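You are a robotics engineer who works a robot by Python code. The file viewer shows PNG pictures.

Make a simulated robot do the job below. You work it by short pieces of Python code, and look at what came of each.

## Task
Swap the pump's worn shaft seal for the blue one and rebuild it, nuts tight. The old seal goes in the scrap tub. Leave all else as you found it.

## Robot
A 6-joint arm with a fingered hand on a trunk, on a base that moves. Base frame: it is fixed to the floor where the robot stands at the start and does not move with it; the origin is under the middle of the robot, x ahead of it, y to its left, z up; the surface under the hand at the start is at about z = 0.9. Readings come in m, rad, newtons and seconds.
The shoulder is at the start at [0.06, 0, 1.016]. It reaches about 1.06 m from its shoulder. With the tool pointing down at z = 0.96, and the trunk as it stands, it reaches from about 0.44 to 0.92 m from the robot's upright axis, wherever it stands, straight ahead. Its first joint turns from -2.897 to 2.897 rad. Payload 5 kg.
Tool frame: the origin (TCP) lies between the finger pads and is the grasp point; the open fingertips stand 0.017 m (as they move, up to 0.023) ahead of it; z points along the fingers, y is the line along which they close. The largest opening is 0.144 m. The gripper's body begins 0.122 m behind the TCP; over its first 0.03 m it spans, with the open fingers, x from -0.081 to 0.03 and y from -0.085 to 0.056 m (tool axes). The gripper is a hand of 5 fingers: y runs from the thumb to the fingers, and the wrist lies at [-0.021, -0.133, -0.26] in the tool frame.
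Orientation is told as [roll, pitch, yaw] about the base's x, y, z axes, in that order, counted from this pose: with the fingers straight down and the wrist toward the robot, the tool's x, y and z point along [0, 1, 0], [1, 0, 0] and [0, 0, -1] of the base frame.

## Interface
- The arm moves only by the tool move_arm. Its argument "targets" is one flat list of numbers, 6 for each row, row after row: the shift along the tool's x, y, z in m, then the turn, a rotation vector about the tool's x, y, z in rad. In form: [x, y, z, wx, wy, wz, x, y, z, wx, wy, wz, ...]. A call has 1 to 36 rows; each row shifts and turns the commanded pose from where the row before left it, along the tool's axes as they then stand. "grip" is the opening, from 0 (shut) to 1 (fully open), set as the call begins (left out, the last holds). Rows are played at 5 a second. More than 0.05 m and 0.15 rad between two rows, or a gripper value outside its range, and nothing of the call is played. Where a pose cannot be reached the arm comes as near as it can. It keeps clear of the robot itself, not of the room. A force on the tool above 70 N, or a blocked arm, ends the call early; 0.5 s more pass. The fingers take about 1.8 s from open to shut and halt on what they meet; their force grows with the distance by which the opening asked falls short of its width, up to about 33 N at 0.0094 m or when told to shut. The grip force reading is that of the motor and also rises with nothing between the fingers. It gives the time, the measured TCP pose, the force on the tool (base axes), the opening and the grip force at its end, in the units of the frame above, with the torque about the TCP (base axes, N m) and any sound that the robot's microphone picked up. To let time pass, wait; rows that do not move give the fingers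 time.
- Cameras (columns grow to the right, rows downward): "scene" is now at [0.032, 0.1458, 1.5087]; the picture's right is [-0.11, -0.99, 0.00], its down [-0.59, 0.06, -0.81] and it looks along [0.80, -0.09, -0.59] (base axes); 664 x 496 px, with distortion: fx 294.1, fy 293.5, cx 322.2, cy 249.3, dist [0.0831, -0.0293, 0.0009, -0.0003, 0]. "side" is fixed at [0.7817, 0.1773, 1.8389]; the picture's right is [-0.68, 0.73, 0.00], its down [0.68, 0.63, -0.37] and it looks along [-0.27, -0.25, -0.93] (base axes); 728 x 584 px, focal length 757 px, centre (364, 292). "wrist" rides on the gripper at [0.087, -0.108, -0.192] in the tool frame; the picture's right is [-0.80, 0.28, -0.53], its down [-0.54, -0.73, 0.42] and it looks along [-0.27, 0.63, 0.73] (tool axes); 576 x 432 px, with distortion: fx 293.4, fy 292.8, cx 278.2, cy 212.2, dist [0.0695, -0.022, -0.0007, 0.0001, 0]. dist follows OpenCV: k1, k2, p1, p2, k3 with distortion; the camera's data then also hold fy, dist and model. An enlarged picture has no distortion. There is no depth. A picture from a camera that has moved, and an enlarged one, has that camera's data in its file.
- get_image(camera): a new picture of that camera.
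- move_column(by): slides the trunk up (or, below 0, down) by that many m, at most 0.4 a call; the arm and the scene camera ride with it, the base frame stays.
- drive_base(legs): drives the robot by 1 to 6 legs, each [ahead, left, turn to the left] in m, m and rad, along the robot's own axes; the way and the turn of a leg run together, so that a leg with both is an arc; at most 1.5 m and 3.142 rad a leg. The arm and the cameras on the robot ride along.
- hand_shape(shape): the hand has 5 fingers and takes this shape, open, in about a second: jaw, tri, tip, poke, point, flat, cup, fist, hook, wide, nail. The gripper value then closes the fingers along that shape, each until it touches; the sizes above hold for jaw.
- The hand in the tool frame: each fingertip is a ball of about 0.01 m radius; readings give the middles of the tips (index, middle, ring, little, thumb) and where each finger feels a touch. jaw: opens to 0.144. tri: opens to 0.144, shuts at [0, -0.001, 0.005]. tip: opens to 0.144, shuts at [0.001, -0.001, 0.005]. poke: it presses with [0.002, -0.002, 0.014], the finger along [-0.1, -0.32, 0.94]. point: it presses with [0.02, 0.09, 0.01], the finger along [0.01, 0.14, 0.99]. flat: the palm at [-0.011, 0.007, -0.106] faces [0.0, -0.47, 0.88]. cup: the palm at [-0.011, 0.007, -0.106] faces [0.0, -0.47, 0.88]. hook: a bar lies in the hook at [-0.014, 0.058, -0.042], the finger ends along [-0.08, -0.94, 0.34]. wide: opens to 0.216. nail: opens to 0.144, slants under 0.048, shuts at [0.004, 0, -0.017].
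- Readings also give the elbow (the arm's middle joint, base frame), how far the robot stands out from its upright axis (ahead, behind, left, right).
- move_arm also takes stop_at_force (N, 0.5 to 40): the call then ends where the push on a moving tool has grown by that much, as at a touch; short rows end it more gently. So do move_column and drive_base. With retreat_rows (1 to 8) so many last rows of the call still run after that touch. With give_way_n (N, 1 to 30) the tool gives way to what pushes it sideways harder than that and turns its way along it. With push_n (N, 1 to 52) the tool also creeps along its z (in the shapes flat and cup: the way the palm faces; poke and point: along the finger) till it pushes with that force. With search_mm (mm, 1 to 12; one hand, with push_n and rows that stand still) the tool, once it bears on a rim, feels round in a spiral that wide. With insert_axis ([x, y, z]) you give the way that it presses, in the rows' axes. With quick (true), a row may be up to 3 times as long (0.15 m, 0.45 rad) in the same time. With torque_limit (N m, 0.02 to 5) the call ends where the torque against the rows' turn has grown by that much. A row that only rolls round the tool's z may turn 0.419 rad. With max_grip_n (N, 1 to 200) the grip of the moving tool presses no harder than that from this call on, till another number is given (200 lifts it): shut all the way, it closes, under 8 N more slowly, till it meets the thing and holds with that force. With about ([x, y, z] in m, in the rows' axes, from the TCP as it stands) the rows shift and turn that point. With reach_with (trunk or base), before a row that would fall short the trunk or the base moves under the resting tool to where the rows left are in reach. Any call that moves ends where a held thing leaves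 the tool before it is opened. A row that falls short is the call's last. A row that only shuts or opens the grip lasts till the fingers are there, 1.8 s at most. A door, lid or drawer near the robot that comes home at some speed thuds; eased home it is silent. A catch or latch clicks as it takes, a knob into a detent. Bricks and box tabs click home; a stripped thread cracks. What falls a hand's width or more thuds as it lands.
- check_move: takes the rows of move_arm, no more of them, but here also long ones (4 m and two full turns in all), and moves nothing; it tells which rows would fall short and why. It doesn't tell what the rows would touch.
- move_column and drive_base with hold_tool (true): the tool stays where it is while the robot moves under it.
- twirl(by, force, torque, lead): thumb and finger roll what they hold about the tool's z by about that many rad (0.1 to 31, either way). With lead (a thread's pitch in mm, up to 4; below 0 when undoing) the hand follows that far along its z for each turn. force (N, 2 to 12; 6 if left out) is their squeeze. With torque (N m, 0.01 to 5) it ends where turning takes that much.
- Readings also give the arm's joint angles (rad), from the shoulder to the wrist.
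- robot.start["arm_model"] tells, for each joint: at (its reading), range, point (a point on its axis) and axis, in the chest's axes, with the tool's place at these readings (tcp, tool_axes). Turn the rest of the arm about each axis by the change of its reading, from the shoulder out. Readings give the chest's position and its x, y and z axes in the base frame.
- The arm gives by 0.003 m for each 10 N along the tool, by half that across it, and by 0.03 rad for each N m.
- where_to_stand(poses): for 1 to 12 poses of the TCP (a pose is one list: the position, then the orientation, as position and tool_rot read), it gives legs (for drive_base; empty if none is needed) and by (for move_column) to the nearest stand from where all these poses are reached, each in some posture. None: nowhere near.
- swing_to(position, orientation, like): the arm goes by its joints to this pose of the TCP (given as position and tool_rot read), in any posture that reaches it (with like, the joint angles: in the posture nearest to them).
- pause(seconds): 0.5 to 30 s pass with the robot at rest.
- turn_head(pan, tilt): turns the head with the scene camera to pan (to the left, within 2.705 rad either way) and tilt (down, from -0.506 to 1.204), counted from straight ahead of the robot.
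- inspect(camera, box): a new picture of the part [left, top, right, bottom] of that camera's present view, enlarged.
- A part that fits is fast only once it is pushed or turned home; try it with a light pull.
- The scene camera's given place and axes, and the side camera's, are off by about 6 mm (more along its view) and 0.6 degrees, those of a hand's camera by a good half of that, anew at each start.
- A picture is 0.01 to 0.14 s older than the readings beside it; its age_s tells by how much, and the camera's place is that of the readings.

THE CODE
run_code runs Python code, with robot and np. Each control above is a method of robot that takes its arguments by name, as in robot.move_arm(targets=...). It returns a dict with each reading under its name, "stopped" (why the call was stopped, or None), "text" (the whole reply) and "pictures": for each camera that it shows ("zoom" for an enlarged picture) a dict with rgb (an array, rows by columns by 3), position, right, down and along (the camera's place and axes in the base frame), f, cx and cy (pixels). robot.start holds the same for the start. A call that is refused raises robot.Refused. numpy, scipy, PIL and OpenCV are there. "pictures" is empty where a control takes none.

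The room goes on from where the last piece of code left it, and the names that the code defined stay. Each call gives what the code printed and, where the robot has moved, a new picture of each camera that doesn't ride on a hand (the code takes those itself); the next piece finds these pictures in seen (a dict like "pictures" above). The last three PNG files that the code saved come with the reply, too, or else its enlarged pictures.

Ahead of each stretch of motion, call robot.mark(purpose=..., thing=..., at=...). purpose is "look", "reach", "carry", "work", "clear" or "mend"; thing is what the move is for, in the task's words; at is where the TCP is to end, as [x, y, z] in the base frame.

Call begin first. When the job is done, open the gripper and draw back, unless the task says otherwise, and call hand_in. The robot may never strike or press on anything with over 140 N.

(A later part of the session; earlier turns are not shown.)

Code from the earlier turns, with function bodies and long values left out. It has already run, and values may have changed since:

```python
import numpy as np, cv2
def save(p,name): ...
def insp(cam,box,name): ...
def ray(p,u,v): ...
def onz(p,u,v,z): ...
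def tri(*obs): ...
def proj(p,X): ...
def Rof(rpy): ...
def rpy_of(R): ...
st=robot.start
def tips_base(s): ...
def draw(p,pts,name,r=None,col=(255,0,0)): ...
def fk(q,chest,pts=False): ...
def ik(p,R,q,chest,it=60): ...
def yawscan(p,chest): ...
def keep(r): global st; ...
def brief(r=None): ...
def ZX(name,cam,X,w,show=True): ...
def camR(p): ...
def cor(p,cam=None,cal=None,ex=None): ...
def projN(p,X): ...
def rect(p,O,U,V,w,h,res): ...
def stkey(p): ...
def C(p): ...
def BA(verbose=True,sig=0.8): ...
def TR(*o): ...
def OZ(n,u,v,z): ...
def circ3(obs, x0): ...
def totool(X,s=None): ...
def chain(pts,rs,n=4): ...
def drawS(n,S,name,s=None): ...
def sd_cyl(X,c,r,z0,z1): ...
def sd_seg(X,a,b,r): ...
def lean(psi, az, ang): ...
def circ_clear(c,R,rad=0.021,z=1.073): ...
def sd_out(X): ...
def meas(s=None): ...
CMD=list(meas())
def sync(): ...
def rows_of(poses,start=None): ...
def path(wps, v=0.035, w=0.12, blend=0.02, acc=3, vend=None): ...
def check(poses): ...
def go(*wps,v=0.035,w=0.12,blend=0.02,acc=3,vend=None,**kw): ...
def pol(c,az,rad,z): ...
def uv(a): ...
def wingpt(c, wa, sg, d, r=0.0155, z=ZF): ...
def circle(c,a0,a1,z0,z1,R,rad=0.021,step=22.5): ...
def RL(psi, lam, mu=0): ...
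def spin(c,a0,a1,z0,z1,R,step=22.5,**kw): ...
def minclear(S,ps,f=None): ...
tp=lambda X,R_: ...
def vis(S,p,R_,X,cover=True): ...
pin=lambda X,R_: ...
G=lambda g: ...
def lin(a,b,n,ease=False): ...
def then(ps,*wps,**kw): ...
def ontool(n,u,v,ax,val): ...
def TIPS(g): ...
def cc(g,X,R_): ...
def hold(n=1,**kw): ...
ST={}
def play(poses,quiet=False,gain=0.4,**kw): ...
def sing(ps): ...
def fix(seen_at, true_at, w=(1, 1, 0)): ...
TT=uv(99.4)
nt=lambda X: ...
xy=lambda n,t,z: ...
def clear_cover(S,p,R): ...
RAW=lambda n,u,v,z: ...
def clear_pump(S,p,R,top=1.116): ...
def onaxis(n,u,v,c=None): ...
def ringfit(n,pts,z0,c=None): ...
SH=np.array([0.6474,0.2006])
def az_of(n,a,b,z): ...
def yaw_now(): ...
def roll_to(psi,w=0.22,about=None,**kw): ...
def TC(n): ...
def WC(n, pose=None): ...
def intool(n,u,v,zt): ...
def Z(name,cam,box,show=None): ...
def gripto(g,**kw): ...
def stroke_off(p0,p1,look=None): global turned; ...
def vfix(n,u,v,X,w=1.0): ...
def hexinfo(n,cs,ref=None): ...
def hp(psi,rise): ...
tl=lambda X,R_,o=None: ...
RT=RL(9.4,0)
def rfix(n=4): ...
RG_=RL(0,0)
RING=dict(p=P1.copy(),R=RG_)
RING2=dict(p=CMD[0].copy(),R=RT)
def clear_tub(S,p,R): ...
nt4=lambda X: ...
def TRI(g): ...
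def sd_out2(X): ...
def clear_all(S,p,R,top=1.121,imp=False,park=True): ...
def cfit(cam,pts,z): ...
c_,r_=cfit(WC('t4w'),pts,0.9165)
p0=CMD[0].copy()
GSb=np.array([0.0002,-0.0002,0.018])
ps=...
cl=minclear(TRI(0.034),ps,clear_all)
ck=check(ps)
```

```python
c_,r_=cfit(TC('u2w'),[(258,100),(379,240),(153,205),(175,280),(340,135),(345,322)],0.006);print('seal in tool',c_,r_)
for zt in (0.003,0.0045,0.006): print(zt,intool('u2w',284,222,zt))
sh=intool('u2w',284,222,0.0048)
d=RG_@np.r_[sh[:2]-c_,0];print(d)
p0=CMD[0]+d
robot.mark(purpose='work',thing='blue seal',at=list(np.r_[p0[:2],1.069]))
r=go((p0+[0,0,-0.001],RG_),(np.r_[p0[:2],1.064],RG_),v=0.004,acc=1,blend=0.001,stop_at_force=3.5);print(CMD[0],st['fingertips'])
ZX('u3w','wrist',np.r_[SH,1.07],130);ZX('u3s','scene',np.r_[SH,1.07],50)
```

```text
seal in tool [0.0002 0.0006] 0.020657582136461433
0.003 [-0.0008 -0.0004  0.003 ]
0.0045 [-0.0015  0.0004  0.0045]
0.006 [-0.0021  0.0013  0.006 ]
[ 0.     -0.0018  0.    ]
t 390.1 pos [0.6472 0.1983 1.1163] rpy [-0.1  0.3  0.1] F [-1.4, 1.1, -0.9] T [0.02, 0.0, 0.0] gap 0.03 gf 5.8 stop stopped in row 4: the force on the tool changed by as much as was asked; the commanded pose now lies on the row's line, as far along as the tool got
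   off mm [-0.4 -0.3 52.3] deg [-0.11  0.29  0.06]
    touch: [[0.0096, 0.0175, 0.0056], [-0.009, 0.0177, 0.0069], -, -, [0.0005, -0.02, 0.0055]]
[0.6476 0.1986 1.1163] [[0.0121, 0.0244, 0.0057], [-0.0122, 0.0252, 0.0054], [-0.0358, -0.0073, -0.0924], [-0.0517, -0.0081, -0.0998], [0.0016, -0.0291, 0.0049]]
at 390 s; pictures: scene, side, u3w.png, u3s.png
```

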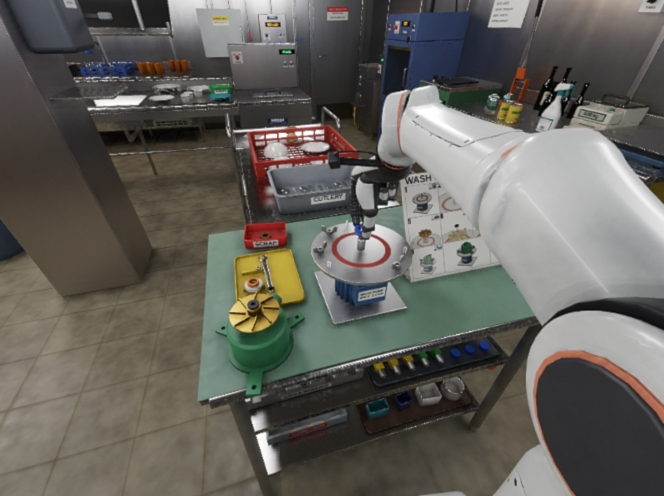

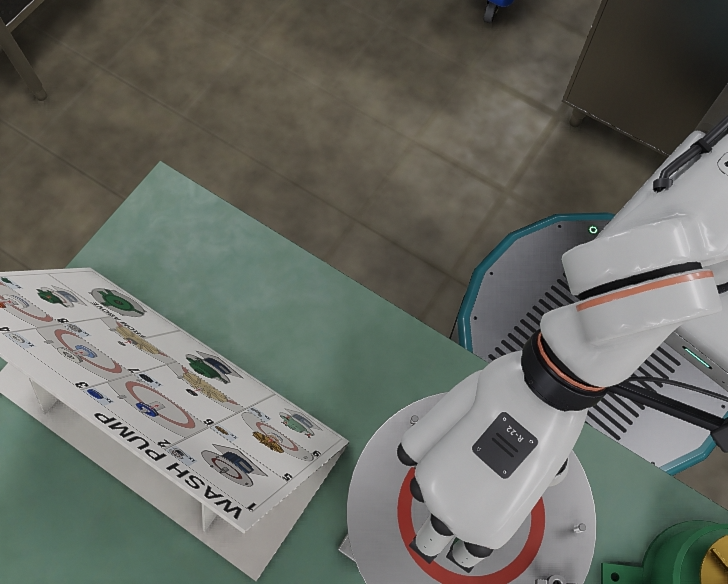

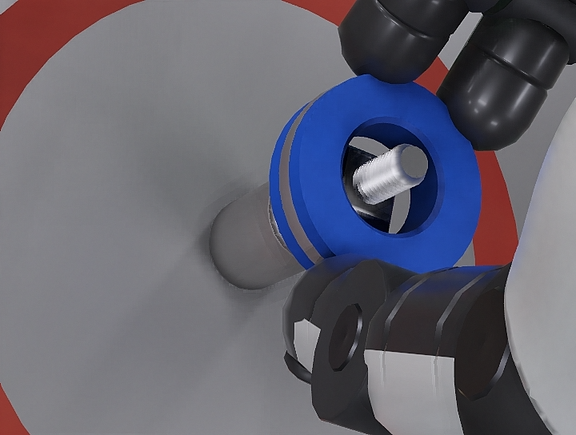

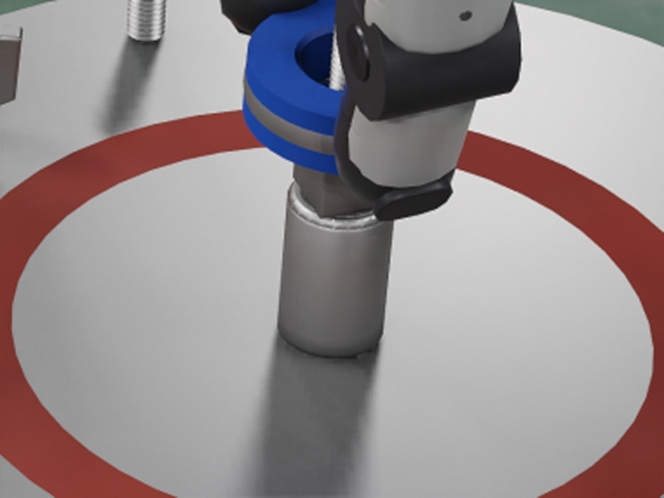

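```python
import inspect as _insp
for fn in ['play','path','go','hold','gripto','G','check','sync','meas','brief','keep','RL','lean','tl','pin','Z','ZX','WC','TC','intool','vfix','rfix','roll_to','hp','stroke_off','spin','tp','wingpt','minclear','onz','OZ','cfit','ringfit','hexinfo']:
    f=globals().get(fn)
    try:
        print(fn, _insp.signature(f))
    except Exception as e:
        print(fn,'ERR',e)
print(CMD)
print({k:v for k,v in st.items() if k not in('pictures',)})
```

```text
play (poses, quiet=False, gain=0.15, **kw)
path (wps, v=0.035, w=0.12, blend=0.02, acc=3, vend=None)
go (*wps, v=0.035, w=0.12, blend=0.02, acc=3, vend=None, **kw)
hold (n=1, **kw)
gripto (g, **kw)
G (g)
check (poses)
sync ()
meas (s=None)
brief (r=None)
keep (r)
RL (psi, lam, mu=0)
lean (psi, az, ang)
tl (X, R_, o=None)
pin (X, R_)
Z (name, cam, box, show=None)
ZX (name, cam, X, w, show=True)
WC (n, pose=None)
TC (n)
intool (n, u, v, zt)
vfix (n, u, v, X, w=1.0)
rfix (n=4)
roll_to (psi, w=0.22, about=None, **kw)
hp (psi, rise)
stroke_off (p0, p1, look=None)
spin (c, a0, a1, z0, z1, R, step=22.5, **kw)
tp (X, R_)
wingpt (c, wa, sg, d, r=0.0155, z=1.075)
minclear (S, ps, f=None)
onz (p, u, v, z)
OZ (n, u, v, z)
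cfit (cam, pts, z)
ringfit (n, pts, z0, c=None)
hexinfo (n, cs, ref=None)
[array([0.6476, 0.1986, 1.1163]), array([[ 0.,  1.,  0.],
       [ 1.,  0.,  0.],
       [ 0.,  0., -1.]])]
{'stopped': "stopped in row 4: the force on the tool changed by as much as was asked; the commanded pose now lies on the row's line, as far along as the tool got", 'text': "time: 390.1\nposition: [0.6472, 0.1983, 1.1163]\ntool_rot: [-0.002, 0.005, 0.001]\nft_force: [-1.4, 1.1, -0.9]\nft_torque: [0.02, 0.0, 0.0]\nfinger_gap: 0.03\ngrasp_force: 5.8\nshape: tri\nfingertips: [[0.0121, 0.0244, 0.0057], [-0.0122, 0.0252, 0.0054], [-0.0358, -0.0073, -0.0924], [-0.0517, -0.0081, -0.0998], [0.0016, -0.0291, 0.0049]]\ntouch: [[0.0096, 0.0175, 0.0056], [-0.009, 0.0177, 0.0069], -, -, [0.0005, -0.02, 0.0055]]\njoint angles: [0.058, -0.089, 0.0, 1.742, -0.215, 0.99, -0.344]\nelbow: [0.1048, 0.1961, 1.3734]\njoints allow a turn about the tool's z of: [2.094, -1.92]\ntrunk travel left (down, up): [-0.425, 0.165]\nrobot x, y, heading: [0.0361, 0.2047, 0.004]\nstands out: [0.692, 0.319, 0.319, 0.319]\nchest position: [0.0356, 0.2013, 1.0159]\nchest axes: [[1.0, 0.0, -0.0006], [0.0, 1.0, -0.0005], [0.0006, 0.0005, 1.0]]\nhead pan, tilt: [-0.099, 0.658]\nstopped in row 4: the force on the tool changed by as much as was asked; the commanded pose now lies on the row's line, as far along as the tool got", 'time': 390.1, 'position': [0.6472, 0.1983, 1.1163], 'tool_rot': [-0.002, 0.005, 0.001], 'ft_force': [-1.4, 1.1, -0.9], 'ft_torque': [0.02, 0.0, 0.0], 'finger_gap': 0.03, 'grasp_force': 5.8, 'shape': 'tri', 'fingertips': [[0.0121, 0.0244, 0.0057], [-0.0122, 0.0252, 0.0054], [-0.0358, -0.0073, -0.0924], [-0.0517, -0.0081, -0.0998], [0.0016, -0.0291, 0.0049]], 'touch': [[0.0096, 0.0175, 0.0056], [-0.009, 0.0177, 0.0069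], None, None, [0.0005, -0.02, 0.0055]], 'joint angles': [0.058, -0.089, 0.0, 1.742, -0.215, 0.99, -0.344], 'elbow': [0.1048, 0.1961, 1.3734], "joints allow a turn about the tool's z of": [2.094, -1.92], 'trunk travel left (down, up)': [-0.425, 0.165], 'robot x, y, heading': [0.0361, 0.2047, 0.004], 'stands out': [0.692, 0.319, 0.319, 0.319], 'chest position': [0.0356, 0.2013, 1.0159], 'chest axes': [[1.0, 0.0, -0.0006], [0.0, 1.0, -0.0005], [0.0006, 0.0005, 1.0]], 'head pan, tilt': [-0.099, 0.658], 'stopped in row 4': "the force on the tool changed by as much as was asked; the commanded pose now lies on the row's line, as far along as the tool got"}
at 390 s; pictures: none, as the robot has not moved
```

```python
ZX('s1','wrist',np.array([0.6474,0.2006,1.108]),0.09)
ZX('s2','scene',np.array([0.6474,0.2006,1.10]),0.16)
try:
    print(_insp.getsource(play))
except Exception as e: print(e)
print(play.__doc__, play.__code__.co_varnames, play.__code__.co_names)
```

```text
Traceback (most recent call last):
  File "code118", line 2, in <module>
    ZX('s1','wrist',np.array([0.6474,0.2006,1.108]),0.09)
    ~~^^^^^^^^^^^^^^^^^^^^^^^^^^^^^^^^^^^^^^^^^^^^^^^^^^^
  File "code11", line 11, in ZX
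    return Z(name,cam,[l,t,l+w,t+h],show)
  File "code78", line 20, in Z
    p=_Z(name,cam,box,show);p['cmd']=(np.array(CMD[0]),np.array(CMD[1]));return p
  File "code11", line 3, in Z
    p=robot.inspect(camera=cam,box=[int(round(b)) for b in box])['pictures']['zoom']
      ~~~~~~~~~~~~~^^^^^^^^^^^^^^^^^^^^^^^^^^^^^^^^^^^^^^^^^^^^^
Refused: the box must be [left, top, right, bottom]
at 390 s; pictures: none, as the robot has not moved
```

```python
ZX('s1','wrist',np.array([0.6474,0.2006,1.108]),130)
ZX('s2','scene',np.array([0.6474,0.2006,1.10]),110)
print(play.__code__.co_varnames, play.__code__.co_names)
```

```text
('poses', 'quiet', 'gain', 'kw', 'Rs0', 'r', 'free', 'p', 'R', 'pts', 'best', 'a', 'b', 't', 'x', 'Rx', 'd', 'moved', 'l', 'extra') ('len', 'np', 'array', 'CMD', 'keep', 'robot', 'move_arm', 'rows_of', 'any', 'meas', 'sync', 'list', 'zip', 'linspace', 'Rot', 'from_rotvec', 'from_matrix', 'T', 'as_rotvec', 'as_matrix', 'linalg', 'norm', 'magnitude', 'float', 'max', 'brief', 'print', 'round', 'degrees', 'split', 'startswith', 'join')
at 390 s; pictures: s1.png, s2.png
```

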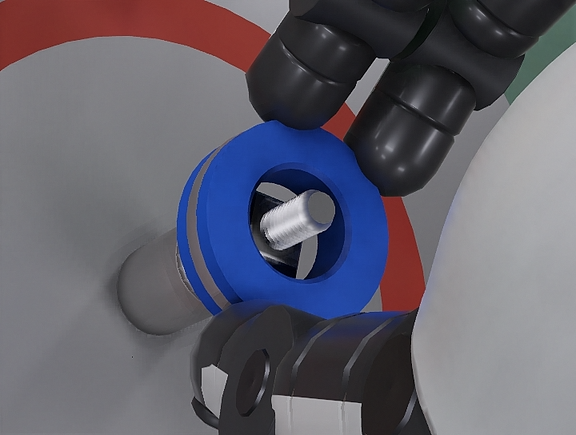

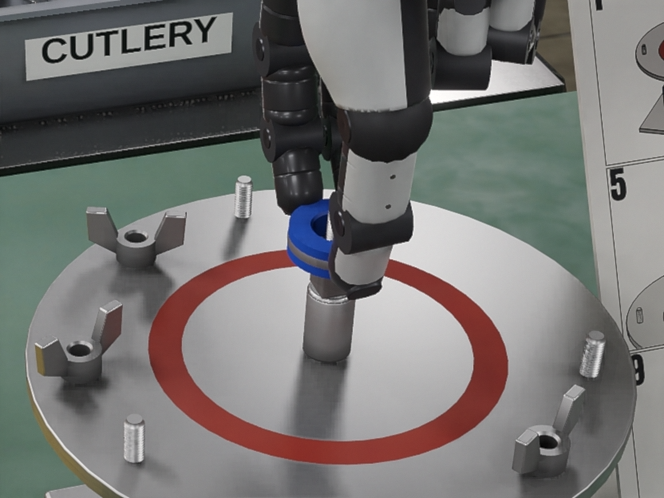

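```python
print('shaft top', intool('s1',321,208,1.1163-1.1206))
pts=[(249,212),(262,175),(292,163),(330,177),(353,225),(342,265),(310,281),(270,263)]
P=np.array([intool('s1',u,v,0.006) for u,v in pts])[:,:2]
def circ(P):
    A=np.c_[2*P,np.ones(len(P))];b=(P**2).sum(1);s=np.linalg.lstsq(A,b,rcond=None)[0]
    return s[:2],np.sqrt(s[2]+s[0]**2+s[1]**2)
print(circ(P))
print('thread base', intool('s1',272,232,1.1163-1.102))
```

```text
shaft top [ 0.0016 -0.0005 -0.0043]
(array([-0.0002,  0.001 ]), np.float64(0.011388840072210927))
thread base [ 0.0014 -0.      0.0143]
at 390 s; pictures: none, as the robot has not moved
```

```python
robot.mark(purpose='carry',thing='blue seal',at=[0.6465,0.2002,1.068])
p1=np.array([0.6465,0.2002,1.1160])
ps=[(p1,RG_)]+[(np.array([p1[0],p1[1],z]),RG_) for z in np.arange(1.112,1.0655,-0.004)]+[(np.array([p1[0],p1[1],1.066]),RG_)]
r=play(ps,gain=0,stop_at_force=4)
ZX('s1','wrist',np.array([0.6474,0.2006,CMD[0][2]-0.008]),130)
ZX('s2','scene',np.array([0.6474,0.2006,1.075]),110)
print(CMD[0])
```

```text
t 393.4 pos [0.647  0.2004 1.068 ] rpy [-0.1  0.2  0.1] F [0.3, -0.8, 1.2] T [-0.03, -0.03, 0.0] gap 0.0321 gf 5.3 stop None
   off mm [0.5 0.2 2. ] deg [-0.11  0.23  0.06]
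    touch: [[0.0104, 0.018, 0.0058], [-0.0091, 0.0184, 0.006], -, -, [0.0005, -0.0192, 0.0048]]
[0.6465 0.2002 1.066 ]
at 393 s; pictures: scene, side, s1.png, s2.png
```

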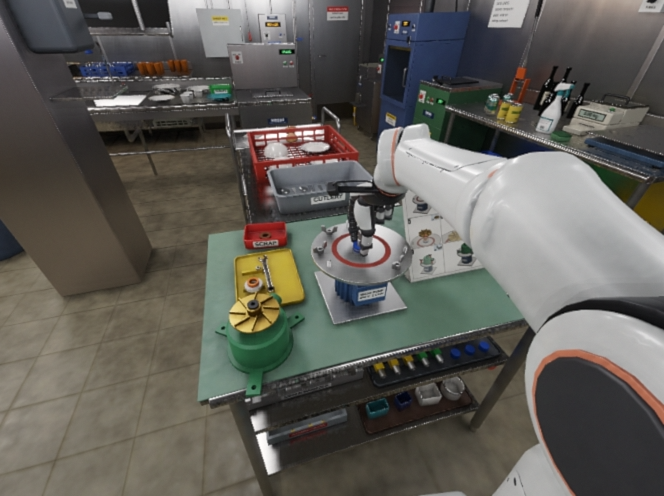

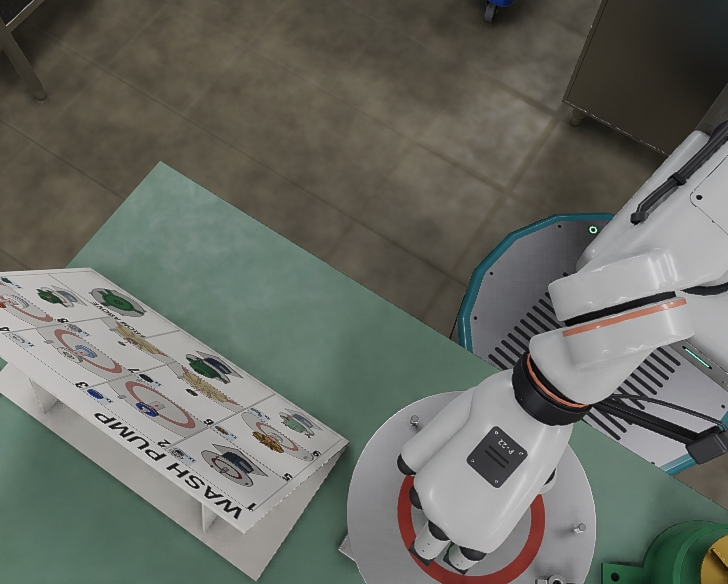

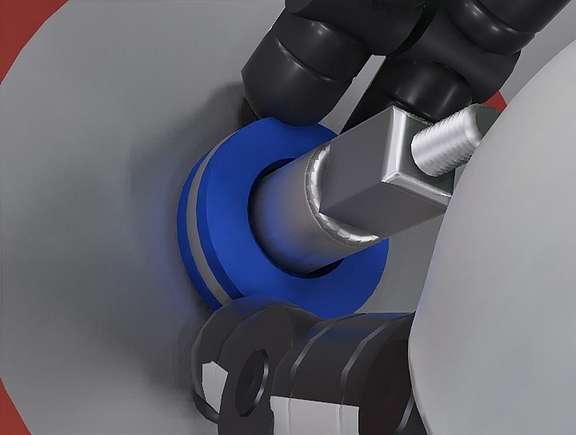

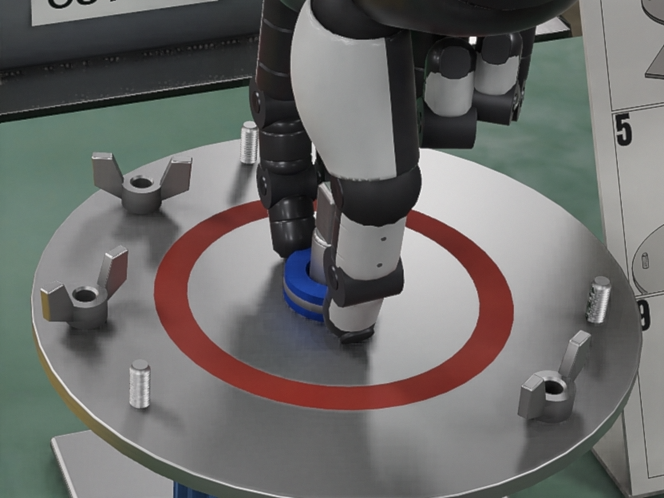

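```python
Z('c1','side',[0,270,190,420])
Z('c2','side',[130,340,350,540])
Z('c3','scene',[395,180,495,285])
```

```text
at 393 s; pictures: 582_zoom.png, 583_zoom.png, 584_zoom.png
```

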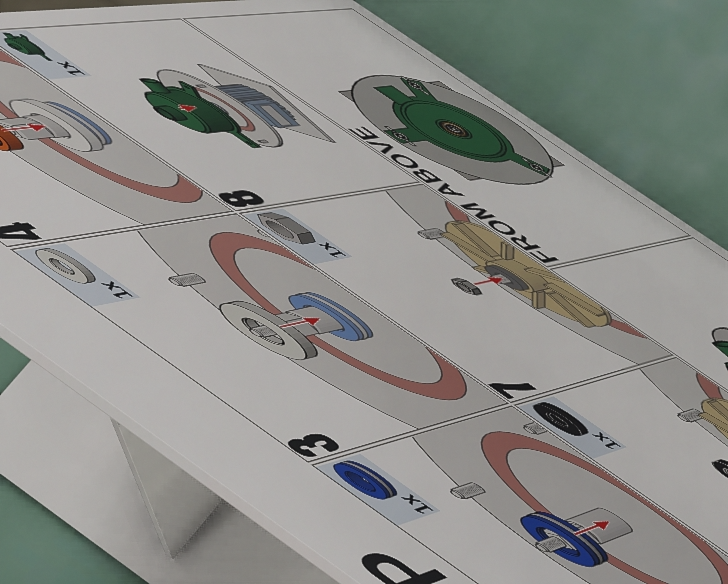

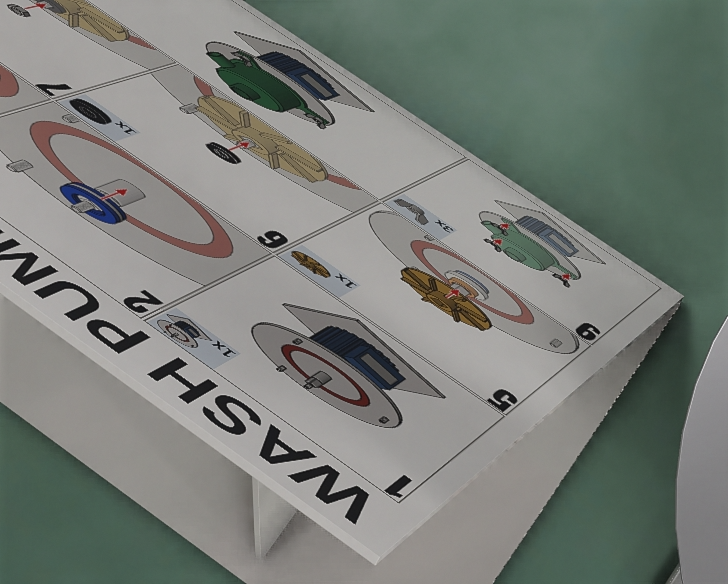

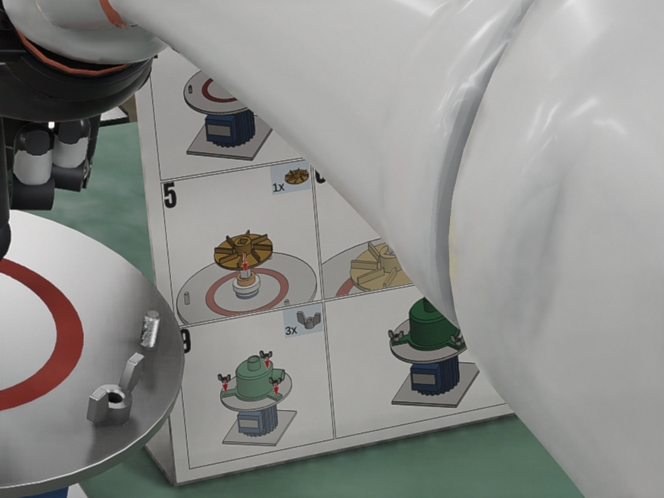

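```python
print(RING2, RING)
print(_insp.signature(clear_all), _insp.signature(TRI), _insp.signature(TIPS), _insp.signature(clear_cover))
print(G(0.054), G(0.05))
print(ST)
p0=np.array([0.6465,0.2002,1.0655])
RP2=np.array(RING2[0]) if isinstance(RING2,(tuple,list)) and len(RING2)==2 else np.array(RING2)
print(RP2)
```

```text
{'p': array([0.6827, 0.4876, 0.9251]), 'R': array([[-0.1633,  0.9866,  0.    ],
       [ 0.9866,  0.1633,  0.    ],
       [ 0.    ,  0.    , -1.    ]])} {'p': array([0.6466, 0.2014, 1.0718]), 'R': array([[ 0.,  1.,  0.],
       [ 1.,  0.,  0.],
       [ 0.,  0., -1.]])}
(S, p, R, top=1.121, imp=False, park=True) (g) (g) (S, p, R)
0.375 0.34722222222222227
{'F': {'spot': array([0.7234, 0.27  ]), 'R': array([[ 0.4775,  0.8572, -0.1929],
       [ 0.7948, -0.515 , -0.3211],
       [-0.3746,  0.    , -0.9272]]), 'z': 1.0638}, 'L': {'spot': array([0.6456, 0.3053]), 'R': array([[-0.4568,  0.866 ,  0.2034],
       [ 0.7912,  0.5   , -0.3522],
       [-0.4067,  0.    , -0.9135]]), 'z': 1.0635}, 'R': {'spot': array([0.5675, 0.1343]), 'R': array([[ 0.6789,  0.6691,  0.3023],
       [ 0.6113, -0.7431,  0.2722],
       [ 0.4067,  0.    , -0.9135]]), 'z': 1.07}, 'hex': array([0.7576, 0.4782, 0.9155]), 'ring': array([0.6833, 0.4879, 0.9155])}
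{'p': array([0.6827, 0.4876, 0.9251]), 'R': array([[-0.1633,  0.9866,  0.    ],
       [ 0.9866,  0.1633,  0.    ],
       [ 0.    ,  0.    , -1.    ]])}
at 393 s; pictures: none, as the robot has not moved
```

```python
pa=np.array([0.6465,0.2002,1.0645])
up=np.array([0.6465,0.2002,1.150])
mid=np.array([0.675,0.40,1.13])
ab=np.array([*RING2['p'][:2],1.02]); ab2=np.array([*RING2['p'][:2],0.962])
old=[CMD[0].copy(),CMD[1].copy()]
CMD[0]=pa
ps=path([(up,RG_),(mid,RT),(ab,RT),(ab2,RT)],v=0.04,blend=0.03)
CMD[0]=old[0]
S=TRI(0.056)
print(len(ps), minclear(S,ps[3:],clear_all)); check(ps)
robot.mark(purpose='work',thing='blue seal',at=list(pa))
play([(pa,RG_)],gain=0,stop_at_force=5)
```

```text
15 17.7
check: every row is in reach
fingertips at the last pose, as now bent (base frame): [[0.707, 0.504, 0.956], [0.71, 0.48, 0.957], [0.682, 0.452, 1.056], [0.683, 0.436, 1.063], [0.654, 0.483, 0.958]]
t 393.8 pos [0.647  0.2004 1.0678] rpy [-0.2  0.1  0.1] F [0.2, -1.6, 4.0] T [0.01, 0.04, 0.0] gap 0.0321 gf 5.9 stop None
   off mm [0.5 0.2 3.3] deg [-0.23  0.11  0.06]
    touch: [[0.0108, 0.0187, 0.0074], [-0.0089, 0.0182, 0.0061], -, -, [0.0012, -0.0218, 0.0079]]
at 394 s; pictures: scene, side
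```

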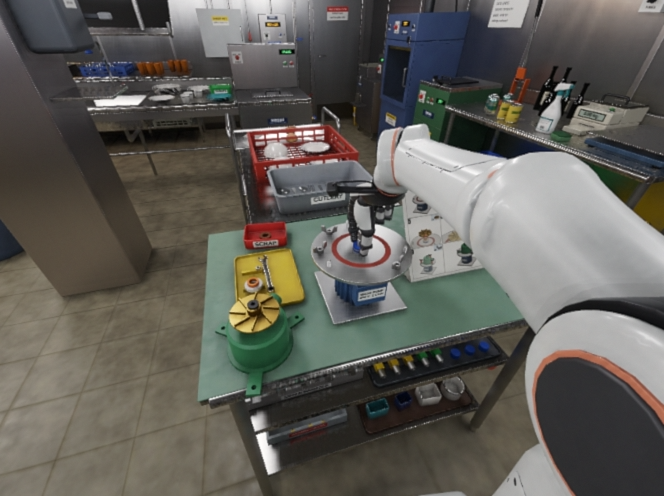

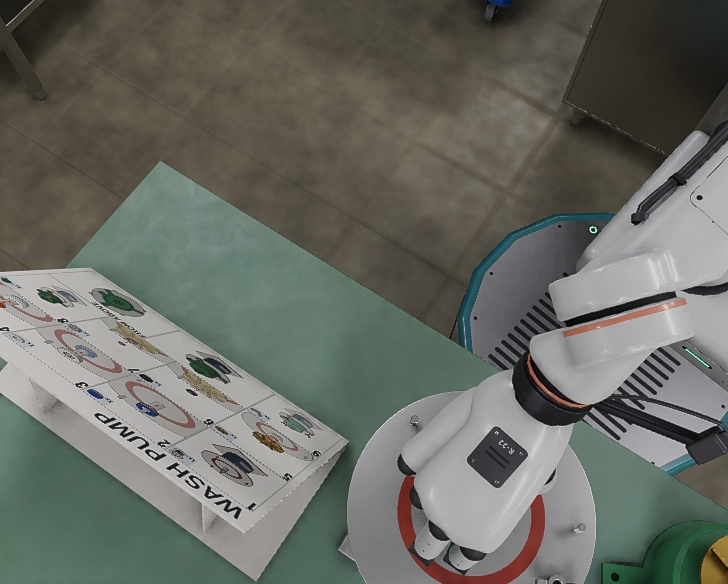

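```python
robot.mark(purpose='clear',thing='blue seal',at=list(up))
play([(np.array([0.6465,0.2002,1.0675]),RG_)]*2,gain=0,grip=G(0.056),quiet=True)
robot.mark(purpose='reach',thing='white ring',at=list(RING2['p']))
ps=path([(up,RG_),(mid,RT),(ab,RT),(ab2,RT)],v=0.04,blend=0.03)
play(ps,gain=0)
ZX('r1','wrist',np.array([0.6833,0.4879,0.925]),150)
ZX('s2','scene',np.array([0.6474,0.2006,1.075]),110)
```

```text
t 398.6 pos [0.6836 0.4885 0.963 ] rpy [-0.3 -0.1  9.5] F [-0.5, 0.5, 1.0] T [0.01, -0.02, -0.04] gap 0.0554 gf 0.1 stop None
   off mm [0.9 0.9 1. ] deg [-0.33 -0.11  0.05]
at 399 s; pictures: scene, side, r1.png, s2.png
```

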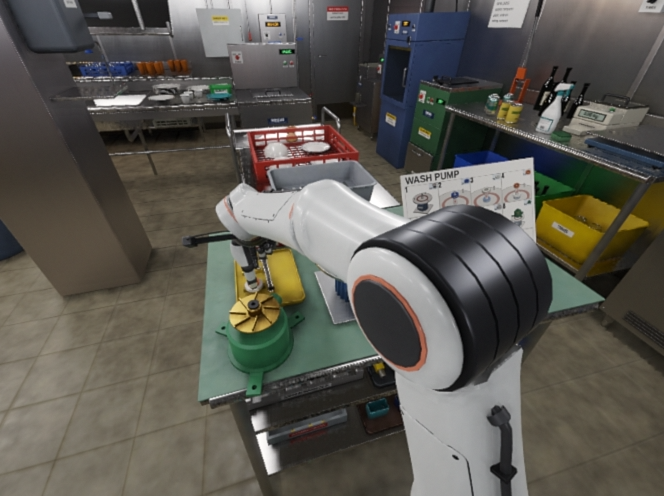

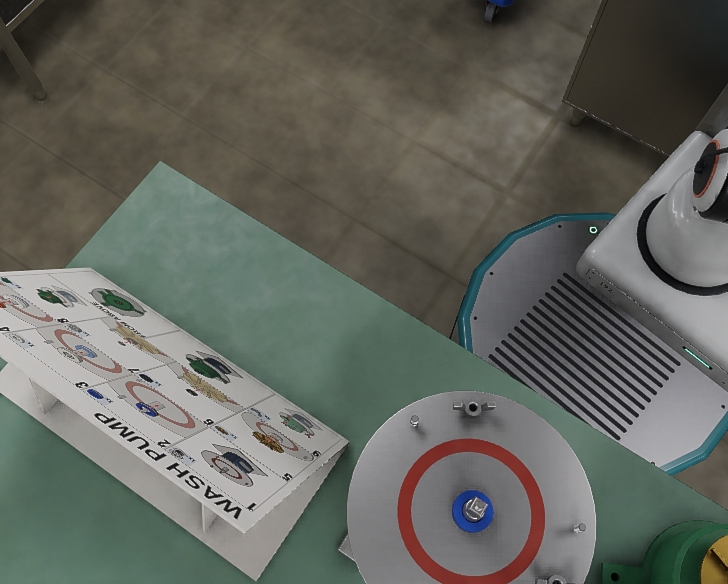

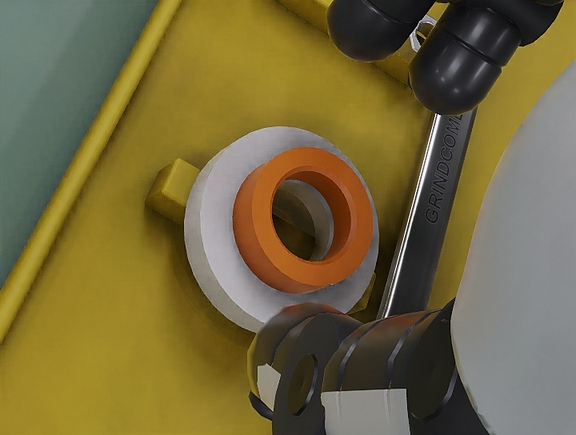

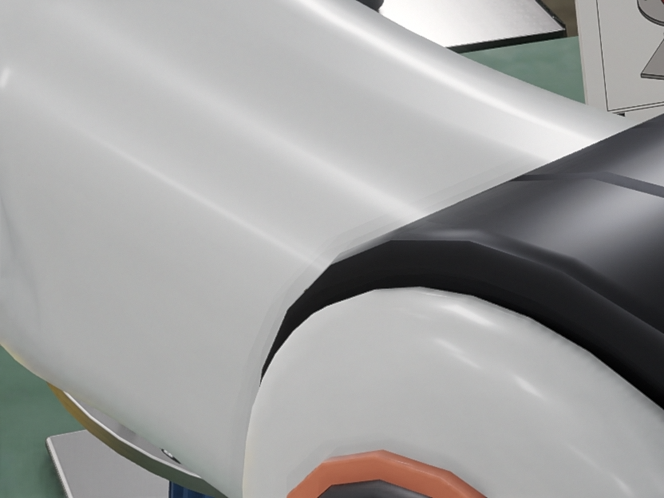

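```python
def tfit(n,pts,zt):
    P=np.array([intool(n,u,v,zt) for u,v in pts])[:,:2]
    c,r=circ(P); return np.round(c,4),round(r,4),np.round((np.linalg.norm(P-c,axis=1)-r)*1e3,1)
for zt in (0.036,0.0375,0.039):
    print(zt,'ring top',tfit('r1',[(199,220),(208,175),(235,141),(280,126),(325,140),(360,173),(379,230),(372,272),(345,309),(212,277),(238,309)],zt))
for zt in (0.0255,0.027,0.0285):
    print(zt,'spacer top',tfit('r1',[(251,208),(262,170),(302,147),(345,162),(373,215),(363,262),(321,288),(272,268)],zt))
    print(zt,'spacer hole',tfit('r1',[(272,211),(281,181),(305,170),(334,181),(352,220),(343,252),(318,263),(288,250)],zt))
```

```text
0.036 ring top (array([-0.0008, -0.0007]), np.float64(0.0239), array([-0.2, -0.2, -0.1, -0. , -0.1,  0.3,  0.4, -0.1, -0.7,  0.4,  0.3]))
0.0375 ring top (array([-0.0014,  0.    ]), np.float64(0.024), array([-0.2, -0.2, -0.1, -0. , -0.1,  0.3,  0.4, -0.1, -0.7,  0.4,  0.3]))
0.039 ring top (array([-0.0019,  0.0007]), np.float64(0.0242), array([-0.2, -0.2, -0.1, -0. , -0.1,  0.3,  0.4, -0.1, -0.7,  0.4,  0.3]))
0.0255 spacer top (array([-0.001 , -0.0011]), np.float64(0.0161), array([-0.2, -0. , -0. ,  0.1,  0. , -0.2, -0. ,  0.3]))
0.0255 spacer hole (array([-0.0008, -0.0012]), np.float64(0.0106), array([-0.2,  0.3,  0. , -0.1, -0.2,  0.3,  0. , -0.1]))
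0.027 spacer top (array([-0.0016, -0.0004]), np.float64(0.0162), array([-0.2, -0. , -0. ,  0.1,  0. , -0.2, -0. ,  0.3]))
0.027 spacer hole (array([-0.0014, -0.0005]), np.float64(0.0107), array([-0.2,  0.3,  0. , -0.1, -0.2,  0.3,  0. , -0.1]))
0.0285 spacer top (array([-0.0022,  0.0003]), np.float64(0.0163), array([-0.2, -0. , -0. ,  0.1,  0. , -0.2, -0. ,  0.3]))
0.0285 spacer hole (array([-0.002 ,  0.0002]), np.float64(0.0107), array([-0.2,  0.3,  0. , -0.1, -0.2,  0.3,  0. , -0.1]))
at 399 s; pictures: none, as the robot has not moved
```

```python
d=RT@np.array([-0.0016,-0.0007,0]);pg=RING2['p']+d
robot.mark(purpose='reach',thing='white ring',at=list(pg))
play(path([(pg+[0,0,0.02],RT),(pg,RT)],v=0.015),gain=0,stop_at_force=5)
gripto(0,max_grip_n=9)
ZX('r2','wrist',CMD[0]+[0,0,-0.003],130)
```

```text
t 400.6 pos [0.6822 0.4856 0.9271] rpy [-0.3 -0.1  9.5] F [1.1, 0.6, 0.0] T [-0.04, 0.02, 0.02] gap 0.0554 gf 0.0 stop None
   off mm [-0.1 -0.3  2. ] deg [-0.33 -0.11  0.05]
at 402 s; pictures: scene, side, r2.png
```

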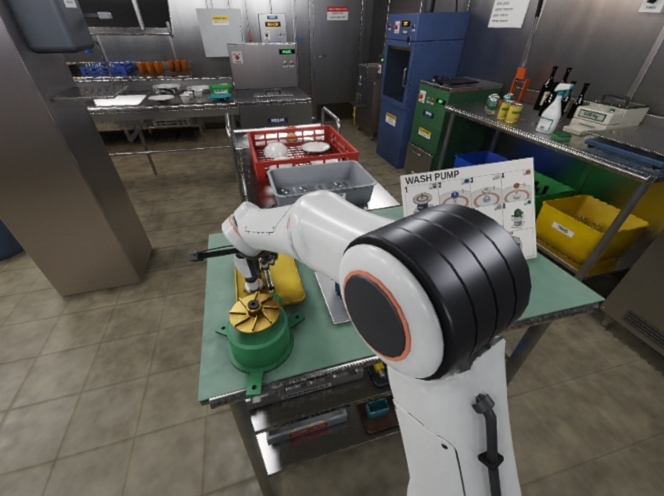

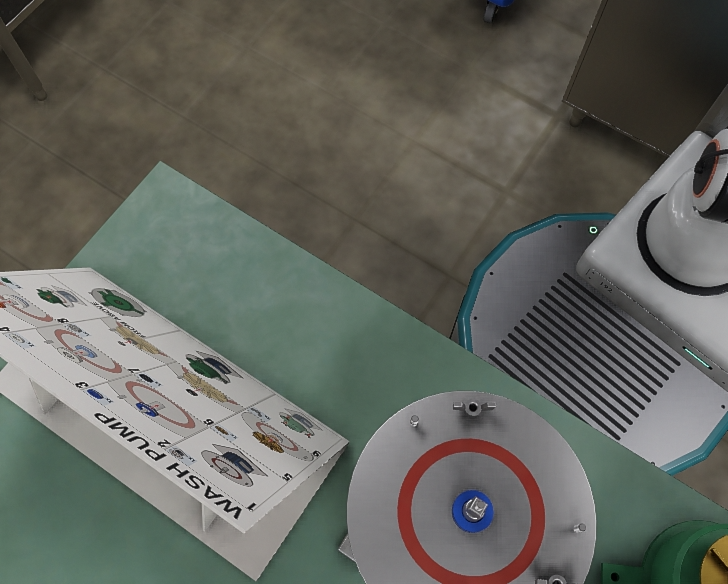

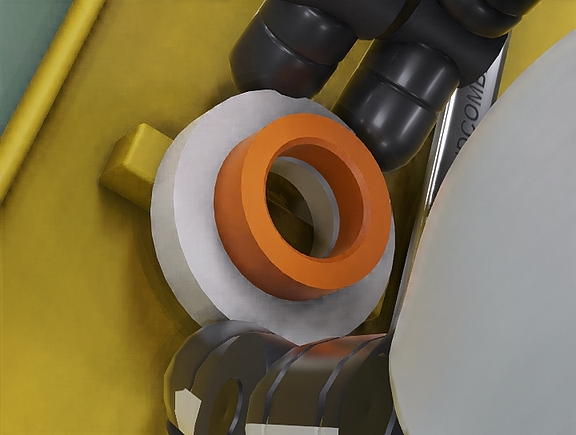

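```python
brief()
print('spacer top',tfit('r2',[(241,185),(257,139),(303,113),(358,136),(391,205),(380,259),(331,289),(268,260)],-0.0100))
print('ring top',tfit('r2',[(173,205),(184,146),(222,103),(268,90),(190,272),(222,312),(352,328),(385,290),(395,230)],0.0005))
```

```text
t 401.9 pos [0.6822 0.4856 0.9273] rpy [-0.3 -0.1  9.5] F [-0.4, 0.4, -0.2] T [0.01, -0.02, 0.0] gap 0.04 gf 9.2 stop None
spacer top (array([ 0.0007, -0.0012]), np.float64(0.0159), array([ 0. , -0.3,  0. ,  0.2, -0. , -0.1, -0.1,  0.2]))
ring top (array([ 0.0006, -0.001 ]), np.float64(0.0239), array([ 0.1,  0. , -0.1, -0. ,  0.2, -0.1, -0.3,  0.2,  0.1]))
at 402 s; pictures: none, as the robot has not moved
```

```python
robot.mark(purpose='carry',thing='white ring and spacer',at=[0.6468,0.2004,1.072])
p=CMD[0].copy()
tgt=np.array([0.6470,0.2004,1.124])
wps=[(p+[0,0,0.04],RT),(np.array([p[0],p[1]-0.01,1.06]),RT),(np.array([0.668,0.37,1.16]),RL(5,0)),(np.array([0.6470,0.2004,1.17]),RG_),(np.array([0.6470,0.2004,1.137]),RG_)]
ps=path(wps,v=0.028,blend=0.03,acc=4)
print(len(ps),minclear(TRI(0.042),ps[2:-2],clear_all));check(ps)
play(ps,gain=0)
ZX('r3','wrist',CMD[0]+[0,0,-0.01],140)
```

```text
21 30.2
check: every row is in reach
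fingertips at the last pose, as now bent (base frame): [[0.675, 0.213, 1.132], [0.674, 0.189, 1.133], [0.636, 0.166, 1.219], [0.635, 0.15, 1.228], [0.613, 0.201, 1.134]]
t 406.4 pos [0.647  0.1993 1.1381] rpy [0.  0.2 0.1] F [0.5, 0.0, -0.4] T [0.0, 0.04, -0.01] gap 0.0384 gf 9.0 stop None
   off mm [ 0.  -1.1  1.1] deg [-0.    0.17  0.06]
    touch: [[0.0082, 0.0214, 0.006], [-0.0078, 0.0214, 0.0053], -, -, [-0.0016, -0.0237, 0.0041]]
at 406 s; pictures: scene, side, r3.png
```

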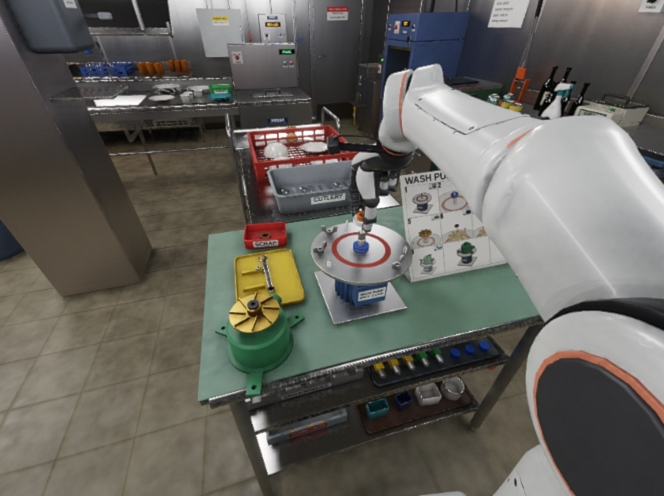

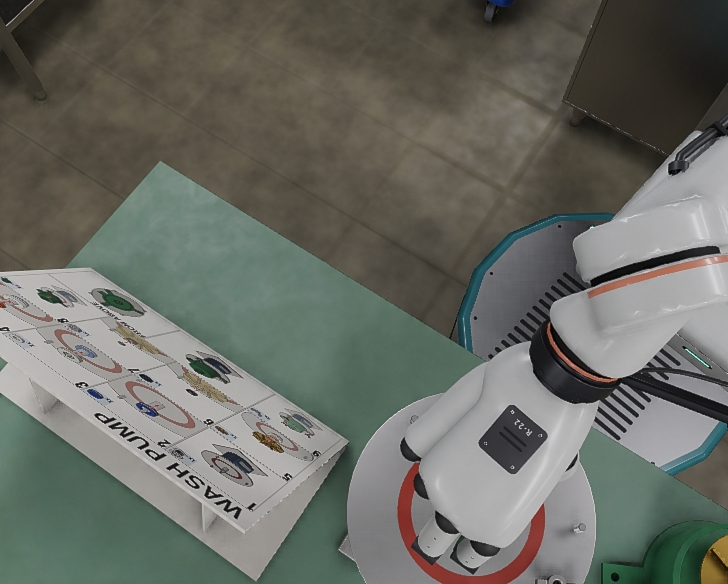

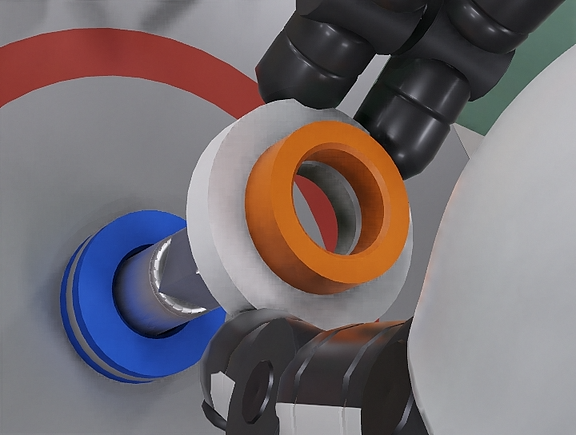

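```python
play(path([(np.array([0.6470,0.2006,1.115]),RG_)],v=0.012),gain=0,stop_at_force=3)
ZX('r4','wrist',CMD[0]+[0,0,-0.002],120)
```

```text
t 407.8 pos [0.6471 0.2016 1.1155] rpy [-0.1  0.2  0.1] F [-1.0, -0.5, -0.1] T [0.01, -0.01, -0.04] gap 0.0384 gf 9.5 stop None
   off mm [0.1 1.  0.5] deg [-0.11  0.17  0.06]
    touch: [[0.0094, 0.0209, 0.0057], [-0.008, 0.0209, 0.0039], -, -, [-0.0005, -0.0234, 0.0044]]
at 408 s; pictures: scene, side, r4.png
```

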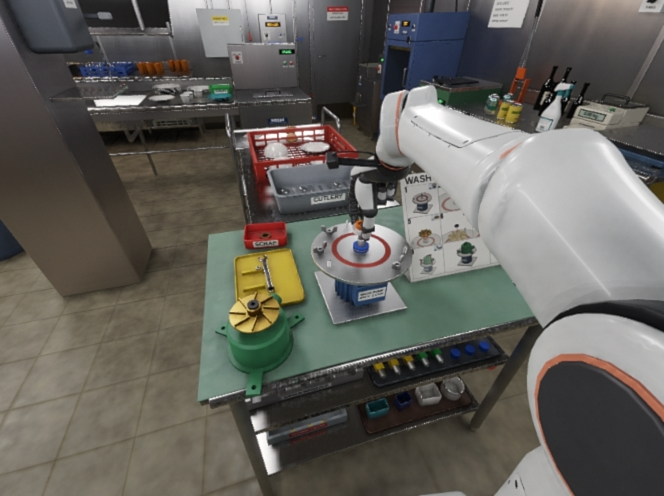

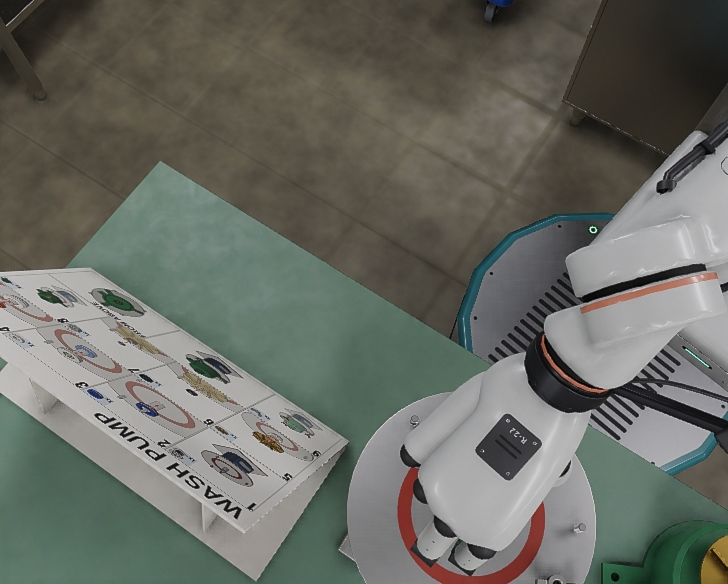

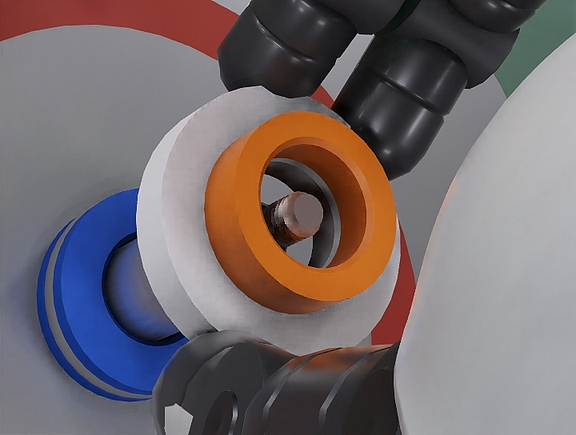

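```python
print('shaft top', intool('r4',307,215,1.115-1.1206))
for zt in (-0.010,-0.009):
    print('spacer top',tfit('r4',[(235,188),(252,139),(302,111),(362,136),(396,210),(384,269),(331,302),(264,270)],zt))
    print('spacer hole',tfit('r4',[(260,195),(272,157),(305,138),(343,153),(367,208),(357,250),(322,269),(282,249)],zt))
    print('ring top',tfit('r4',[(161,205),(172,147),(210,102),(258,86),(180,282),(215,324),(352,340),(388,305),(400,255)],zt+0.0105))
```

```text
shaft top [-0.0003 -0.0014 -0.0056]
spacer top (array([ 0.0004, -0.0009]), np.float64(0.0159), array([-0. , -0.3,  0. ,  0.3, -0.1, -0.2,  0.1,  0.2]))
spacer hole (array([ 0.0011, -0.001 ]), np.float64(0.0107), array([-0.1, -0.3,  0.2,  0.3, -0.4, -0.1,  0.3,  0.1]))
ring top (array([ 0.0005, -0.0004]), np.float64(0.0237), array([ 0.1,  0.1, -0.2, -0.2,  0.3, -0.2, -0.6,  0.4,  0.2]))
spacer top (array([-0.0001, -0.0003]), np.float64(0.016), array([-0. , -0.3,  0. ,  0.3, -0.1, -0.2,  0.1,  0.3]))
spacer hole (array([ 0.0006, -0.0004]), np.float64(0.0108), array([-0.1, -0.3,  0.2,  0.3, -0.4, -0.1,  0.3,  0.1]))
ring top (array([0.    , 0.0001]), np.float64(0.0238), array([ 0.1,  0.1, -0.2, -0.2,  0.3, -0.2, -0.6,  0.4,  0.2]))
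at 408 s; pictures: none, as the robot has not moved
```

```python
p1=np.array([0.6465,0.1999,1.1135])
ps=[(p1,RG_)]+[(np.array([p1[0],p1[1],z]),RG_) for z in np.arange(1.110,1.0715,-0.004)]+[(np.array([p1[0],p1[1],1.0695]),RG_)]
r=play(ps,gain=0,stop_at_force=4)
ZX('r5','wrist',CMD[0]+[0,0,0.004],140)
ZX('s2','scene',np.array([0.6474,0.2006,1.075]),110)
print(CMD[0])
```

```text
t 409.3 pos [0.646  0.2001 1.1112] rpy [-0.1  0.1  0.1] F [0.7, -0.3, -0.4] T [-0.02, -0.03, -0.01] gap 0.0384 gf 9.2 stop stopped in row 5: the force on the tool changed by as much as was asked; the commanded pose now lies on the row's line, as far along as the tool got
   off mm [-0.5  0.2 41.7] deg [-0.11  0.06  0.06]
    touch: [[0.0088, 0.0221, 0.0063], [-0.0078, 0.0207, 0.0067], -, -, [-0.0011, -0.0243, 0.0039]]
[0.6465 0.1999 1.1112]
at 409 s; pictures: scene, side, r5.png, s2.png
```

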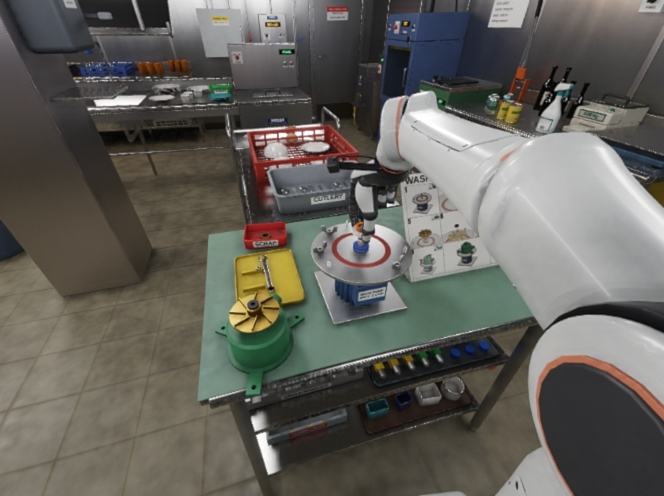

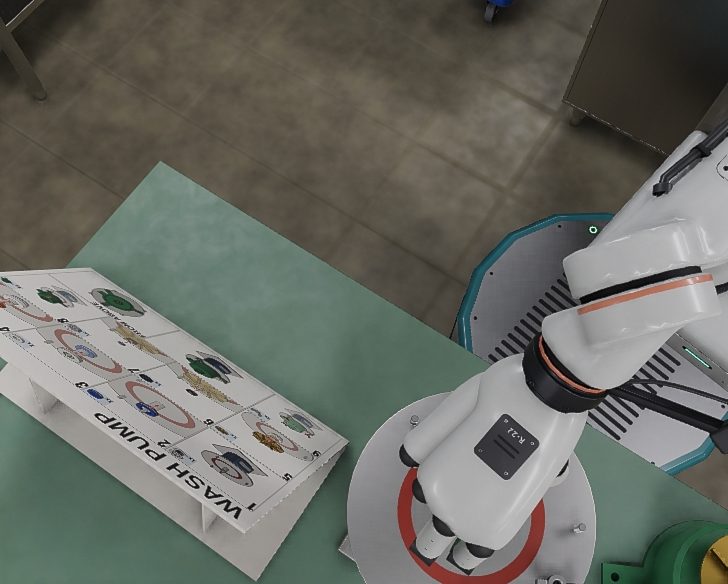

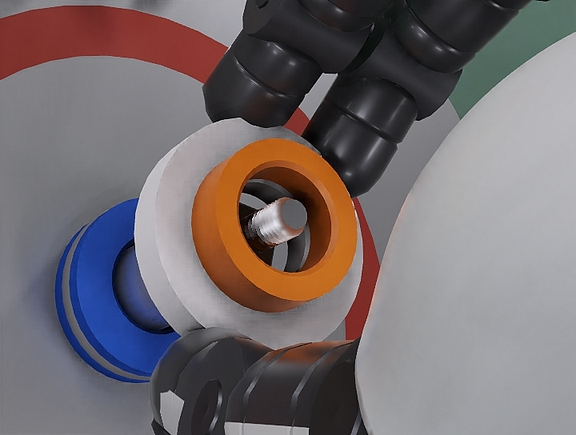

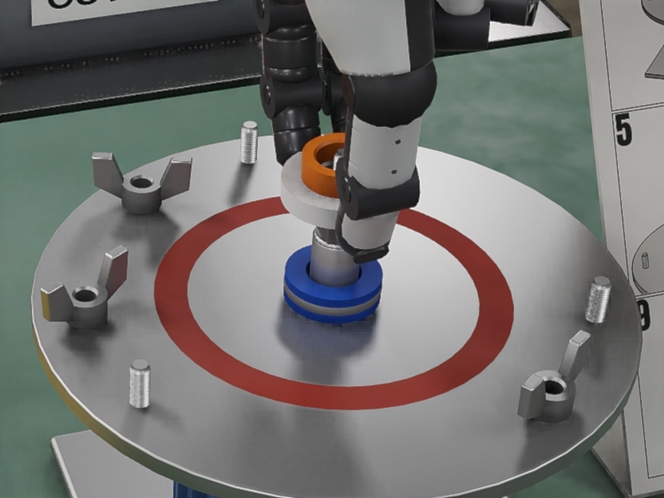

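```python
ZX('r6','wrist',CMD[0]+[0,0,0.004],96)
```

```text
at 409 s; pictures: r6.png
```

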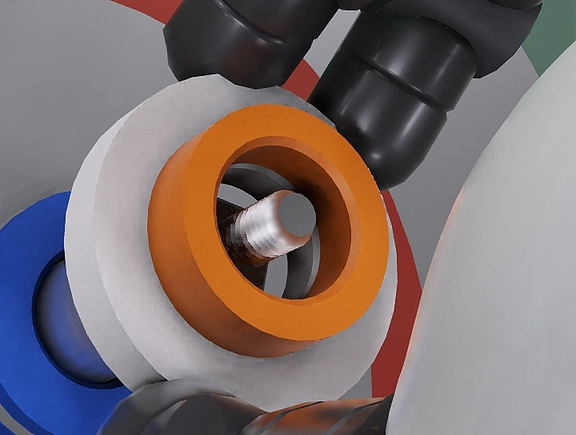

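```python
zt=-0.0103
print('shaft top', intool('r6',297,213,zt+0.0009))
print('spacer top',tfit('r6',[(182,195),(203,136),(268,104),(344,136),(389,225),(372,300),(306,340),(222,298)],zt))
print('spacer hole',tfit('r6',[(216,205),(230,160),(272,136),(325,157),(361,225),(347,274),(303,301),(246,276)],zt))
print('ring top',tfit('r6',[(94,215),(107,148),(152,97),(218,74),(114,310),(160,371),(345,385),(380,338),(397,280)],zt+0.0105))
print('thread base', intool('r6',236,240,zt+0.0195))
```

```text
shaft top [-0.0003  0.0013 -0.0094]
spacer top (array([ 0.0009, -0.0005]), np.float64(0.016), array([ 0.3,  0. , -0.3, -0. ,  0.3, -0.1, -0.1, -0.2]))
spacer hole (array([ 0.0009, -0.0003]), np.float64(0.0112), array([ 0.2, -0. , -0.1, -0.1,  0.3, -0.2, -0.1,  0. ]))
ring top (array([ 0.0005, -0.0002]), np.float64(0.0239), array([ 0.1,  0.3, -0.3, -0.3,  0.2, -0.1, -0.5, -0.1,  0.6]))
thread base [-0.0014  0.0033  0.0092]
at 409 s; pictures: none, as the robot has not moved
```

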